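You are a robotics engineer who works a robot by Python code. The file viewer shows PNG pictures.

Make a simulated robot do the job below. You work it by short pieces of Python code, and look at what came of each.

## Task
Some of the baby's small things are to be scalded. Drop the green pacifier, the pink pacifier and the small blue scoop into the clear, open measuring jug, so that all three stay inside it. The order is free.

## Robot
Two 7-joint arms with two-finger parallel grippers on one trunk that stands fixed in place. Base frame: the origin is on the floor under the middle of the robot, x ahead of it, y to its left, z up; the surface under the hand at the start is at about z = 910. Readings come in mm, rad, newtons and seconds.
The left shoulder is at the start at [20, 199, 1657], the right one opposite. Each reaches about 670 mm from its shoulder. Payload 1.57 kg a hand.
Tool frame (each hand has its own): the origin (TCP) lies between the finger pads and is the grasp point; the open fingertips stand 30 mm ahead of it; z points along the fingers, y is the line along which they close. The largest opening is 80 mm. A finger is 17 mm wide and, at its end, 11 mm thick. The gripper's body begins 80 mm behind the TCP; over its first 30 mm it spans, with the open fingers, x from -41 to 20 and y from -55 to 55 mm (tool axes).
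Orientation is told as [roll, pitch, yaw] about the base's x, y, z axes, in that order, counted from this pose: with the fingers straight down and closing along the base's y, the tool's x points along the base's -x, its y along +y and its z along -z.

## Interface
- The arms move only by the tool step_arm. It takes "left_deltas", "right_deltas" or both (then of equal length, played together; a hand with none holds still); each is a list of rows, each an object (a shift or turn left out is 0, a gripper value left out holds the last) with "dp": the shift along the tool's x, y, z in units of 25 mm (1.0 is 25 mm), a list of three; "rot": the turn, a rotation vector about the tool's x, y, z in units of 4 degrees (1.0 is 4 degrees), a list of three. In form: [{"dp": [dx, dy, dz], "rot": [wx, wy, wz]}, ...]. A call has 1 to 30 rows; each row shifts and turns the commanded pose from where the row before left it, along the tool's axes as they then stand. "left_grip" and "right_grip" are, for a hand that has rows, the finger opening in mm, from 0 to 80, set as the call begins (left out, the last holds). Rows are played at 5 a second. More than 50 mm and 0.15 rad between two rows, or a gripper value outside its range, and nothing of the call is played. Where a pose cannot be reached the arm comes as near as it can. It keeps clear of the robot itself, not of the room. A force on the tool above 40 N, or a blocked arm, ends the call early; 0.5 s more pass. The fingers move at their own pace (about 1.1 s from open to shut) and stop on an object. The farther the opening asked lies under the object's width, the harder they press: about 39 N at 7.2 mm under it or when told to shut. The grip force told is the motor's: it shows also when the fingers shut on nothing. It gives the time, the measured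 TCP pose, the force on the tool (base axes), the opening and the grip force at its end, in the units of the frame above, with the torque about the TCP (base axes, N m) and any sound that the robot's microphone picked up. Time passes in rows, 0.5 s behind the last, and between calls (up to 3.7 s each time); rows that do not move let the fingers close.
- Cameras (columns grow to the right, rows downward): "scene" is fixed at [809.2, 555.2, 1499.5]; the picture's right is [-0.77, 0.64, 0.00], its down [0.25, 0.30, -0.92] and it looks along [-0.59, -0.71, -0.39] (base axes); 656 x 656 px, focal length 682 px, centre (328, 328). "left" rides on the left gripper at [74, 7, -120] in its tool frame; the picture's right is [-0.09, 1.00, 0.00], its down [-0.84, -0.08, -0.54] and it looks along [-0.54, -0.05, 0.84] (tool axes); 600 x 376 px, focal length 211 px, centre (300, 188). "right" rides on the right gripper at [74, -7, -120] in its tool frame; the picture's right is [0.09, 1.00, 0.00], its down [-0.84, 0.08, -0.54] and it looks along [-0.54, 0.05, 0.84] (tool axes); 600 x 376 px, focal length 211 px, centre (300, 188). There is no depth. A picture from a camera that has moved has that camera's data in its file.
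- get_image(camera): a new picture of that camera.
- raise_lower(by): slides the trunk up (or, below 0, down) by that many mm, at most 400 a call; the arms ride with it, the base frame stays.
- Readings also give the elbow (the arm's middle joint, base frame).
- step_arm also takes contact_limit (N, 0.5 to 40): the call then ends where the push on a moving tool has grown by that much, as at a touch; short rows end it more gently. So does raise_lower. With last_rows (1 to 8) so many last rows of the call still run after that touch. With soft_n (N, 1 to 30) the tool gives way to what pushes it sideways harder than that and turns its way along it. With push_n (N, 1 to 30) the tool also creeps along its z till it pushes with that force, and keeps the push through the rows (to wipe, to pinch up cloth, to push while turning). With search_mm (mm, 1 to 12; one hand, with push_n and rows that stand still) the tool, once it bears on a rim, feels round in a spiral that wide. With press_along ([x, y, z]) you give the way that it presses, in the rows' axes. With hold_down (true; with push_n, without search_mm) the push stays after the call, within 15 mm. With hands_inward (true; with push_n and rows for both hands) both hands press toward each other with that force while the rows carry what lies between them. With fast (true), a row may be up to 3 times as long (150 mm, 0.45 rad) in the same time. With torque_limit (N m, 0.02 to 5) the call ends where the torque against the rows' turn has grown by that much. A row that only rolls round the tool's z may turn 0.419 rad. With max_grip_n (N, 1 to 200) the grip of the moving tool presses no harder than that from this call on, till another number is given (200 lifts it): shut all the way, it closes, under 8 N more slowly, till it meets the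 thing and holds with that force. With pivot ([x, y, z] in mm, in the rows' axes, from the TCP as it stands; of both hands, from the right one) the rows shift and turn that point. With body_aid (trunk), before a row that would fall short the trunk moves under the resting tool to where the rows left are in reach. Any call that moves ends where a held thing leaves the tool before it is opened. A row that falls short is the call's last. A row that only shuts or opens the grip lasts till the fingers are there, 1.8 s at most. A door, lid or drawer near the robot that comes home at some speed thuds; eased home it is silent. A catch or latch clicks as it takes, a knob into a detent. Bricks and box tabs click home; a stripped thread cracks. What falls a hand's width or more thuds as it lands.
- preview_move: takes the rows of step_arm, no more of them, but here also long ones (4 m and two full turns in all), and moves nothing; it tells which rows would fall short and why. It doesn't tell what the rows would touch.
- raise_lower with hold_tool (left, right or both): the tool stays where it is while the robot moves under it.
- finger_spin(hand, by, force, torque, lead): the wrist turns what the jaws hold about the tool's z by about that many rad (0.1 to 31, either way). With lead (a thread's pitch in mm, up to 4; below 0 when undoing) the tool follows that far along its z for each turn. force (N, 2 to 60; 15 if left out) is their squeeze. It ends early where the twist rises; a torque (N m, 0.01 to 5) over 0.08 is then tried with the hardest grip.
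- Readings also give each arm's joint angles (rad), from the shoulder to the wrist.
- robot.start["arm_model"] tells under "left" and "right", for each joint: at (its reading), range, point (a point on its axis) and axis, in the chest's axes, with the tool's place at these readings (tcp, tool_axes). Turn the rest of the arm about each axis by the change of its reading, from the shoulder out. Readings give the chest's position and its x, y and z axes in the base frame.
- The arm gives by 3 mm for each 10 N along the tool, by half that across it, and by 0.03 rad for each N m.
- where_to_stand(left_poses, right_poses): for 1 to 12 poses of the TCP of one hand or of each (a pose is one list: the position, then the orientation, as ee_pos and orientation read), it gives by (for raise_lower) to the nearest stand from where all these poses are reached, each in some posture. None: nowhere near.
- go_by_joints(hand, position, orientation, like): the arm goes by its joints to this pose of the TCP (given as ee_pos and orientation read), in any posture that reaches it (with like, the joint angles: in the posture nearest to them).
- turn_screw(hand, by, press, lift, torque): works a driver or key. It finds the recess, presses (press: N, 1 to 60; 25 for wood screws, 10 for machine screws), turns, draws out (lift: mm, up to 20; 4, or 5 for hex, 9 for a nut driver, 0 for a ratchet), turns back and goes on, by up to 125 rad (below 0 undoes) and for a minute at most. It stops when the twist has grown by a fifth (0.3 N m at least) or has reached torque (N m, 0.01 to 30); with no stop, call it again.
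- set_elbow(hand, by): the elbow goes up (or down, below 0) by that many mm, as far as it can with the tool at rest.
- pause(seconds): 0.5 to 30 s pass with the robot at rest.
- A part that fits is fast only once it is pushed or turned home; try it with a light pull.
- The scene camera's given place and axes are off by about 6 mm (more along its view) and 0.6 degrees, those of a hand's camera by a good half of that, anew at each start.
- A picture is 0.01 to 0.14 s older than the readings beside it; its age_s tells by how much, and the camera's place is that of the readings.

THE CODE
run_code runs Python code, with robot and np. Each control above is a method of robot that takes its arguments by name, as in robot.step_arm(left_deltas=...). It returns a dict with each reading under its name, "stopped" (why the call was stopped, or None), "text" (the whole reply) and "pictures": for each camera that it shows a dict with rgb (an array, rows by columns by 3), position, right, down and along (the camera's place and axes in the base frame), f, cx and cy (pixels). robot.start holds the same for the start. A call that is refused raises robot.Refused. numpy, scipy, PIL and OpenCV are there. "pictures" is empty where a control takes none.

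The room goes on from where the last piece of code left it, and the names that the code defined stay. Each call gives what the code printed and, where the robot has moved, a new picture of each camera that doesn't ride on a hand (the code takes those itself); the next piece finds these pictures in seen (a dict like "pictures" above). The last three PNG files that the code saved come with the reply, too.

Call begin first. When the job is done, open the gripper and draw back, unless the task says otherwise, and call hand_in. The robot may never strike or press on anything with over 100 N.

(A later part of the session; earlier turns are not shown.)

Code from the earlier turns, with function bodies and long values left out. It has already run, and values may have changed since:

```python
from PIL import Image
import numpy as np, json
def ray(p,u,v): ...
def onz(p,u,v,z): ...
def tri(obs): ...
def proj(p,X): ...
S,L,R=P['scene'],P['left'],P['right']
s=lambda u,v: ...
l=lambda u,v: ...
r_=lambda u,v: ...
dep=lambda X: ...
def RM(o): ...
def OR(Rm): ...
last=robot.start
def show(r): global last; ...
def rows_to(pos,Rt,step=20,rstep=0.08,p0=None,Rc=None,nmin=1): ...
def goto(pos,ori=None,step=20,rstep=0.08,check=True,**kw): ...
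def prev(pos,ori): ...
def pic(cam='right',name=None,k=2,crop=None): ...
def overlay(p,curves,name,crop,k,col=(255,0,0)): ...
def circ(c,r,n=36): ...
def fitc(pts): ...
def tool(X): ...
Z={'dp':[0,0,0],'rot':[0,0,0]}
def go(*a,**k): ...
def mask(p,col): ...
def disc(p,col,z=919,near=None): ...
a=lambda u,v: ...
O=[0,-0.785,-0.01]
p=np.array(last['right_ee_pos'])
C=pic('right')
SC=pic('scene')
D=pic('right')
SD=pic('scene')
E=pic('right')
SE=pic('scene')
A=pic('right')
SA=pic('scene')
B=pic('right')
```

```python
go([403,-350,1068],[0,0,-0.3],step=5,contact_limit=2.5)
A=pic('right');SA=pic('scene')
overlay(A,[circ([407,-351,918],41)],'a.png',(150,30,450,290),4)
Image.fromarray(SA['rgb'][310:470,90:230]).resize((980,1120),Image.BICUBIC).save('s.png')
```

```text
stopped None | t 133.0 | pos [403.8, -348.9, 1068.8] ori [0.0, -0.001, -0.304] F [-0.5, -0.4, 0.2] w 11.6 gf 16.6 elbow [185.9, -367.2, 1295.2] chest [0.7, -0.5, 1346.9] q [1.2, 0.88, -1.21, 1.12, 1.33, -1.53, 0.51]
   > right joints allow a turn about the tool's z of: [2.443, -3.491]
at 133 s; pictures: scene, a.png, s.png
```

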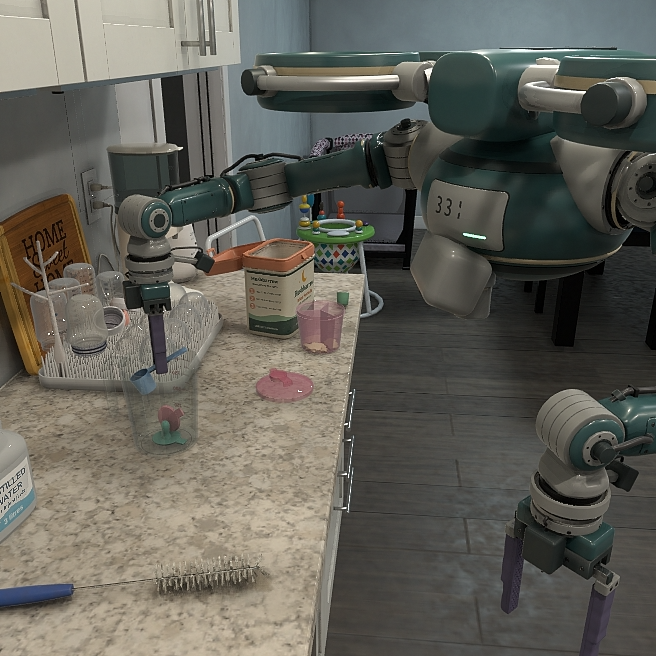

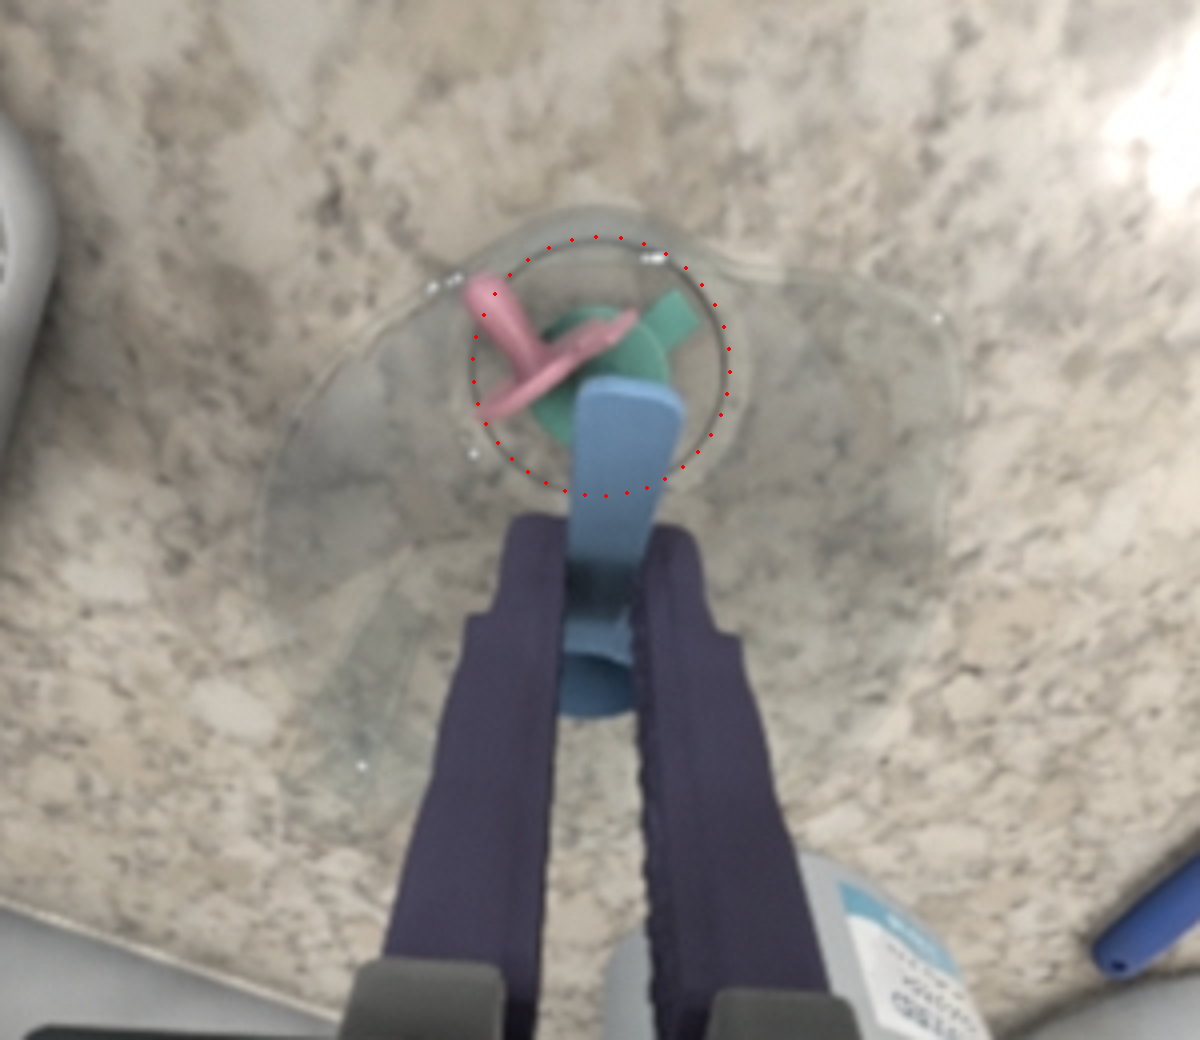

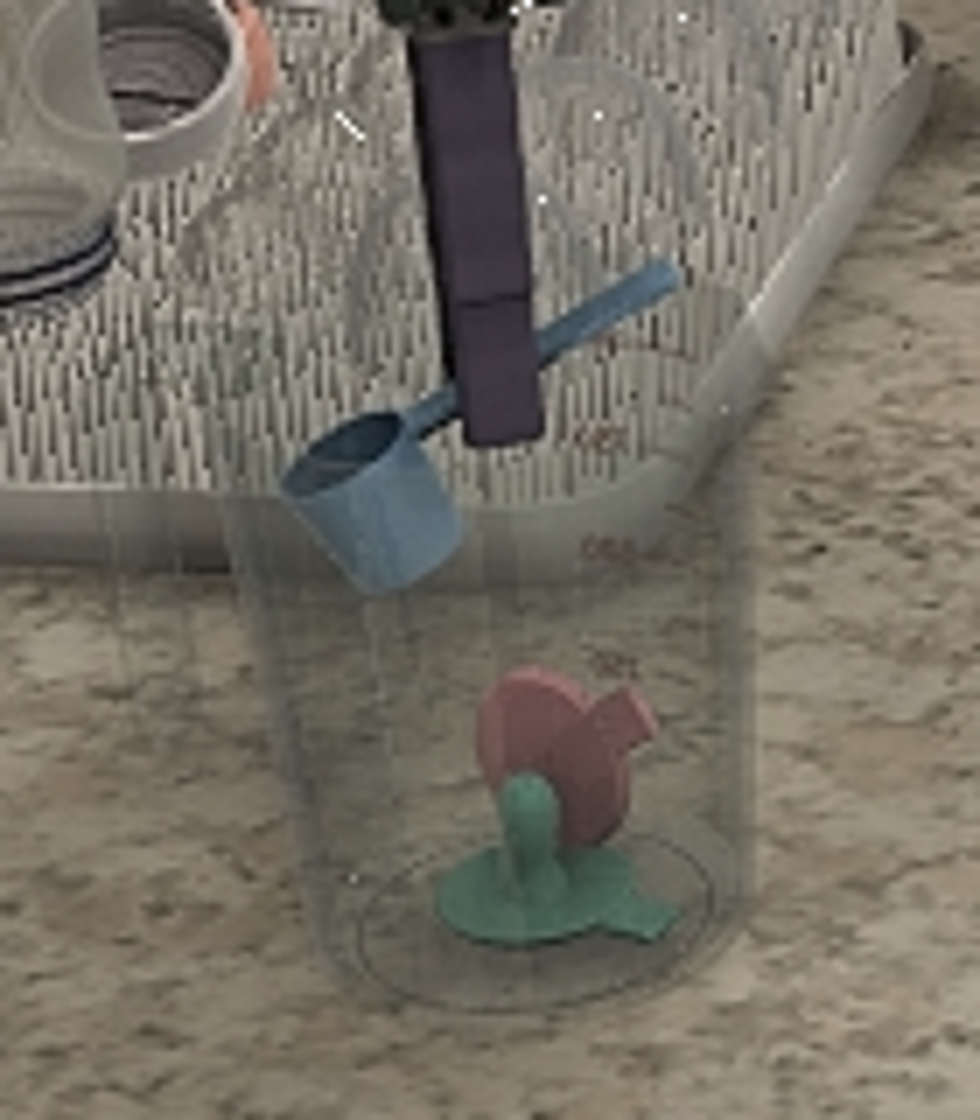

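```python
go([401.5,-349.5,1018],[0,0,-0.3],step=4,contact_limit=2.5)
SA=pic('scene')
show(robot.step_arm(right_deltas=[Z]*8,right_grip=30))
B=pic('right');SB=pic('scene')
go([403,-350,1125],[0,0,-0.3],step=6,contact_limit=4)
C=pic('right');SC=pic('scene')
Image.fromarray(np.hstack([x['rgb'][40:280,180:420] for x in (B,C)])).resize((1440,720),Image.BICUBIC).save('a.png')
Image.fromarray(np.hstack([x['rgb'][330:470,105:215] for x in (SA,SB,SC)])).resize((1320,560),Image.BICUBIC).save('s.png')
```

```text
stopped None | t 136.0 | pos [400.8, -350.6, 1015.1] ori [0.001, 0.001, -0.298] F [-0.3, -0.9, 0.0] w 11.6 gf 17.1 elbow [182.4, -359.4, 1267.9] chest [0.7, -0.5, 1346.9] q [1.09, 0.83, -1.22, 1.01, 1.3, -1.39, 0.45]
   > right joints allow a turn about the tool's z of: [2.618, -3.491]
stopped None | t 138.4 | pos [400.6, -350.5, 1015.7] ori [0.001, 0.001, -0.298] F [0.8, -0.6, -0.2] w 29.6 gf 0.0 elbow [184.6, -358.1, 1271.9] chest [0.7, -0.5, 1346.9] q [1.09, 0.83, -1.22, 1.02, 1.31, -1.4, 0.45]
   > right joints allow a turn about the tool's z of: [2.618, -3.491]
stopped None | t 143.1 | pos [403.2, -348.9, 1126.3] ori [0.001, 0.001, -0.298] F [0.0, 0.2, 0.3] w 29.6 gf 0.0 elbow [184.5, -371.6, 1311.9] chest [0.7, -0.5, 1346.9] q [1.3, 0.91, -1.14, 1.19, 1.33, -1.71, 0.52]
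   > right joints allow a turn about the tool's z of: [2.443, -3.491]
at 143 s; pictures: scene, a.png, s.png
```

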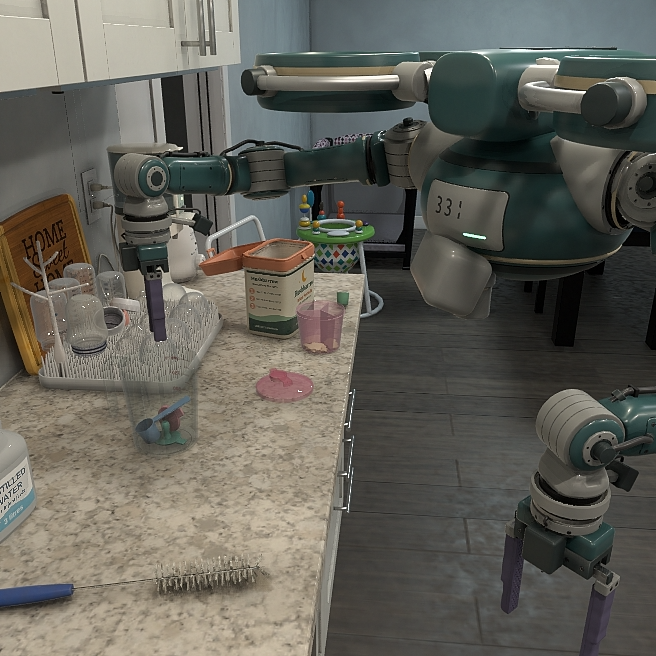

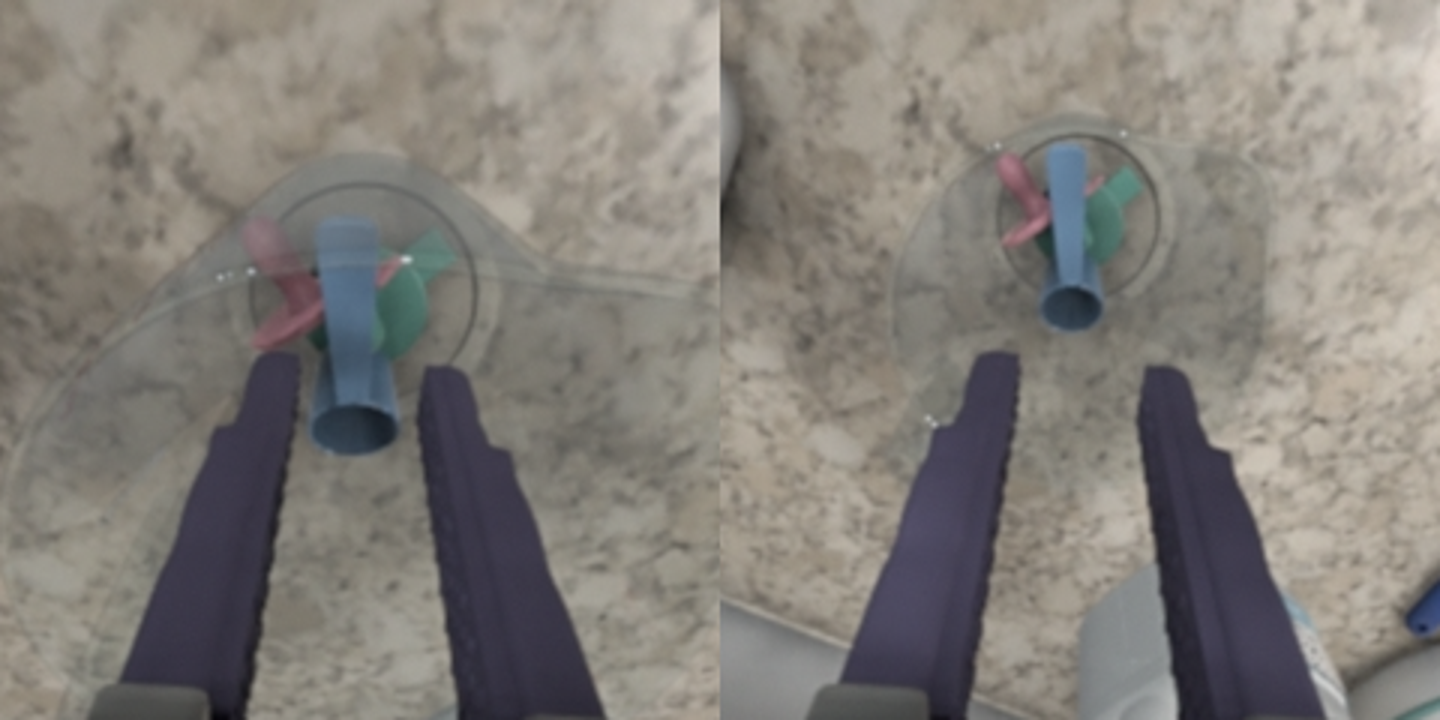

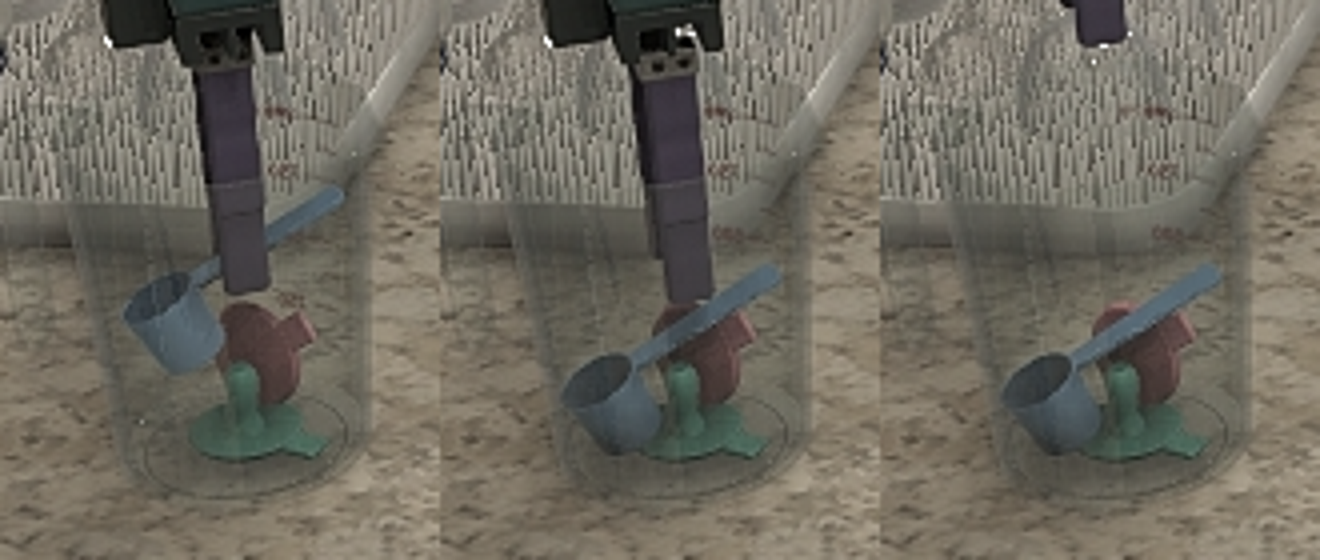

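```python
go([360,-220,1140],[0,-0.1,-0.1],step=15,right_grip=80)
show(robot.raise_lower(by=150))
show(robot.pause(seconds=3))
SF=pic('scene')
Image.fromarray(np.hstack([x['rgb'][220:640,0:380] for x in (S,SF)])).resize((1520,840),Image.BICUBIC).save('s.png')
```

```text
stopped None | t 145.6 | pos [362.8, -219.8, 1139.5] ori [-0.001, -0.099, -0.104] F [0.1, 0.3, -0.3] w 79.7 gf 0.0 elbow [186.6, -367.5, 1307.5] chest [0.1, -0.1, 1346.1] q [1.28, 0.89, -1.18, 1.83, 1.35, -1.72, 0.98]
   > right joints allow a turn about the tool's z of: [2.094, -4.014]
stopped None | t 148.1 | pos [362.5, -220.4, 1288.7] ori [-0.001, -0.099, -0.104] F [-0.2, -0.3, 0.6] w 79.7 gf 0.0 elbow [184.6, -368.7, 1457.8] chest [0.2, -1.0, 1494.7] q [1.3, 0.89, -1.2, 1.83, 1.36, -1.71, 0.98]
stopped None | t 151.1 | pos [363.3, -218.7, 1288.4] ori [-0.001, -0.099, -0.104] F [-0.1, 1.0, -0.8] w 79.7 gf 0.0 elbow [184.6, -368.7, 1457.8] chest [0.2, -1.0, 1494.7] q [1.3, 0.89, -1.2, 1.83, 1.36, -1.71, 0.98]
at 151 s; pictures: scene, s.png
```

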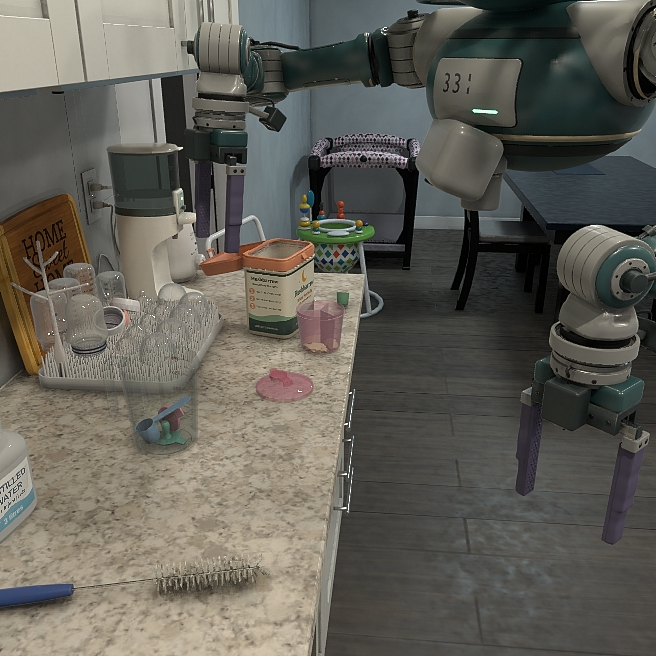

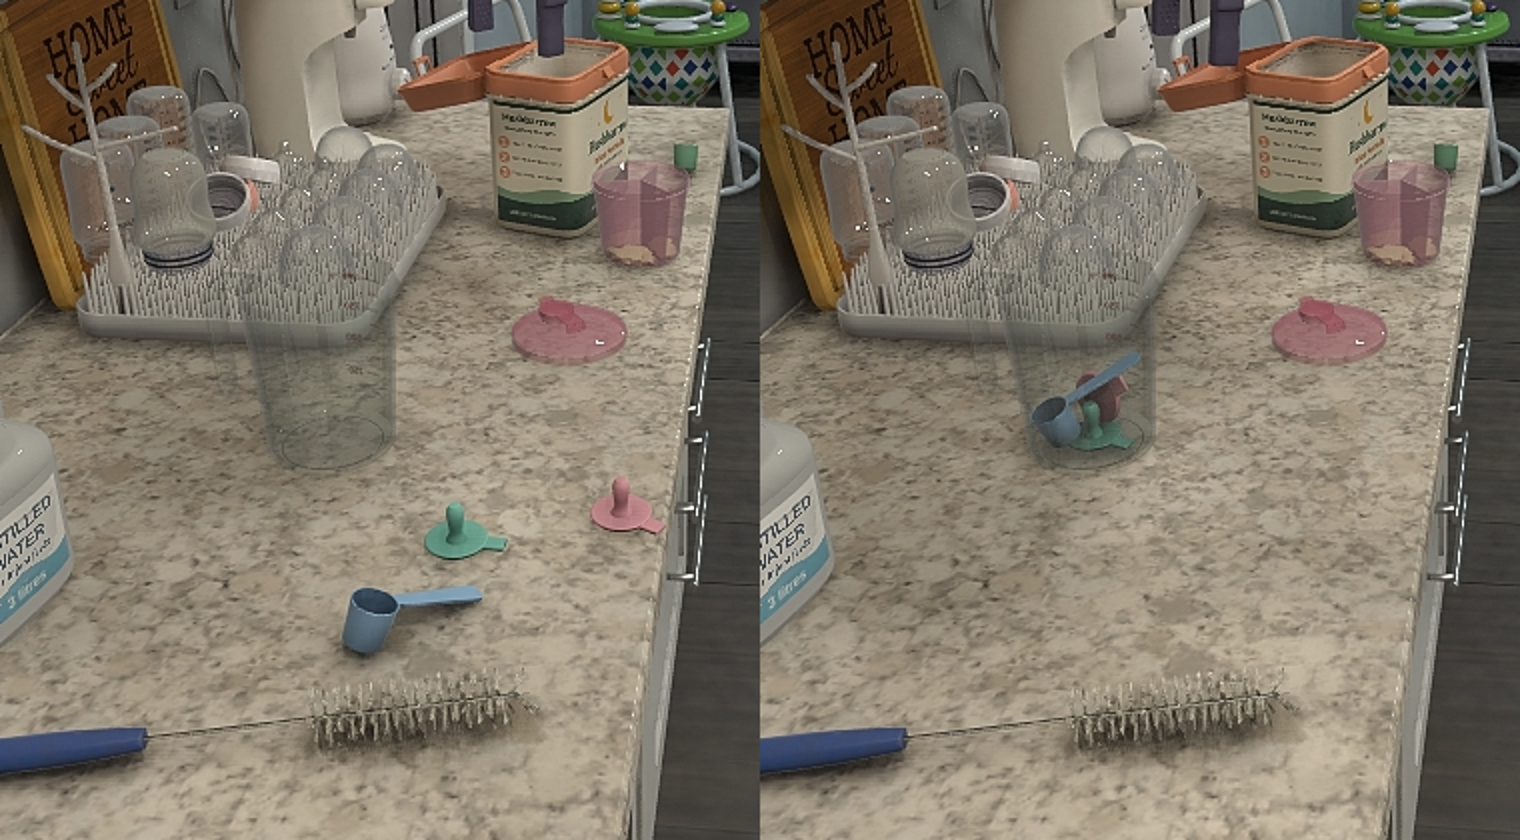

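Request:
hand_in()

```text
Handed in.
```

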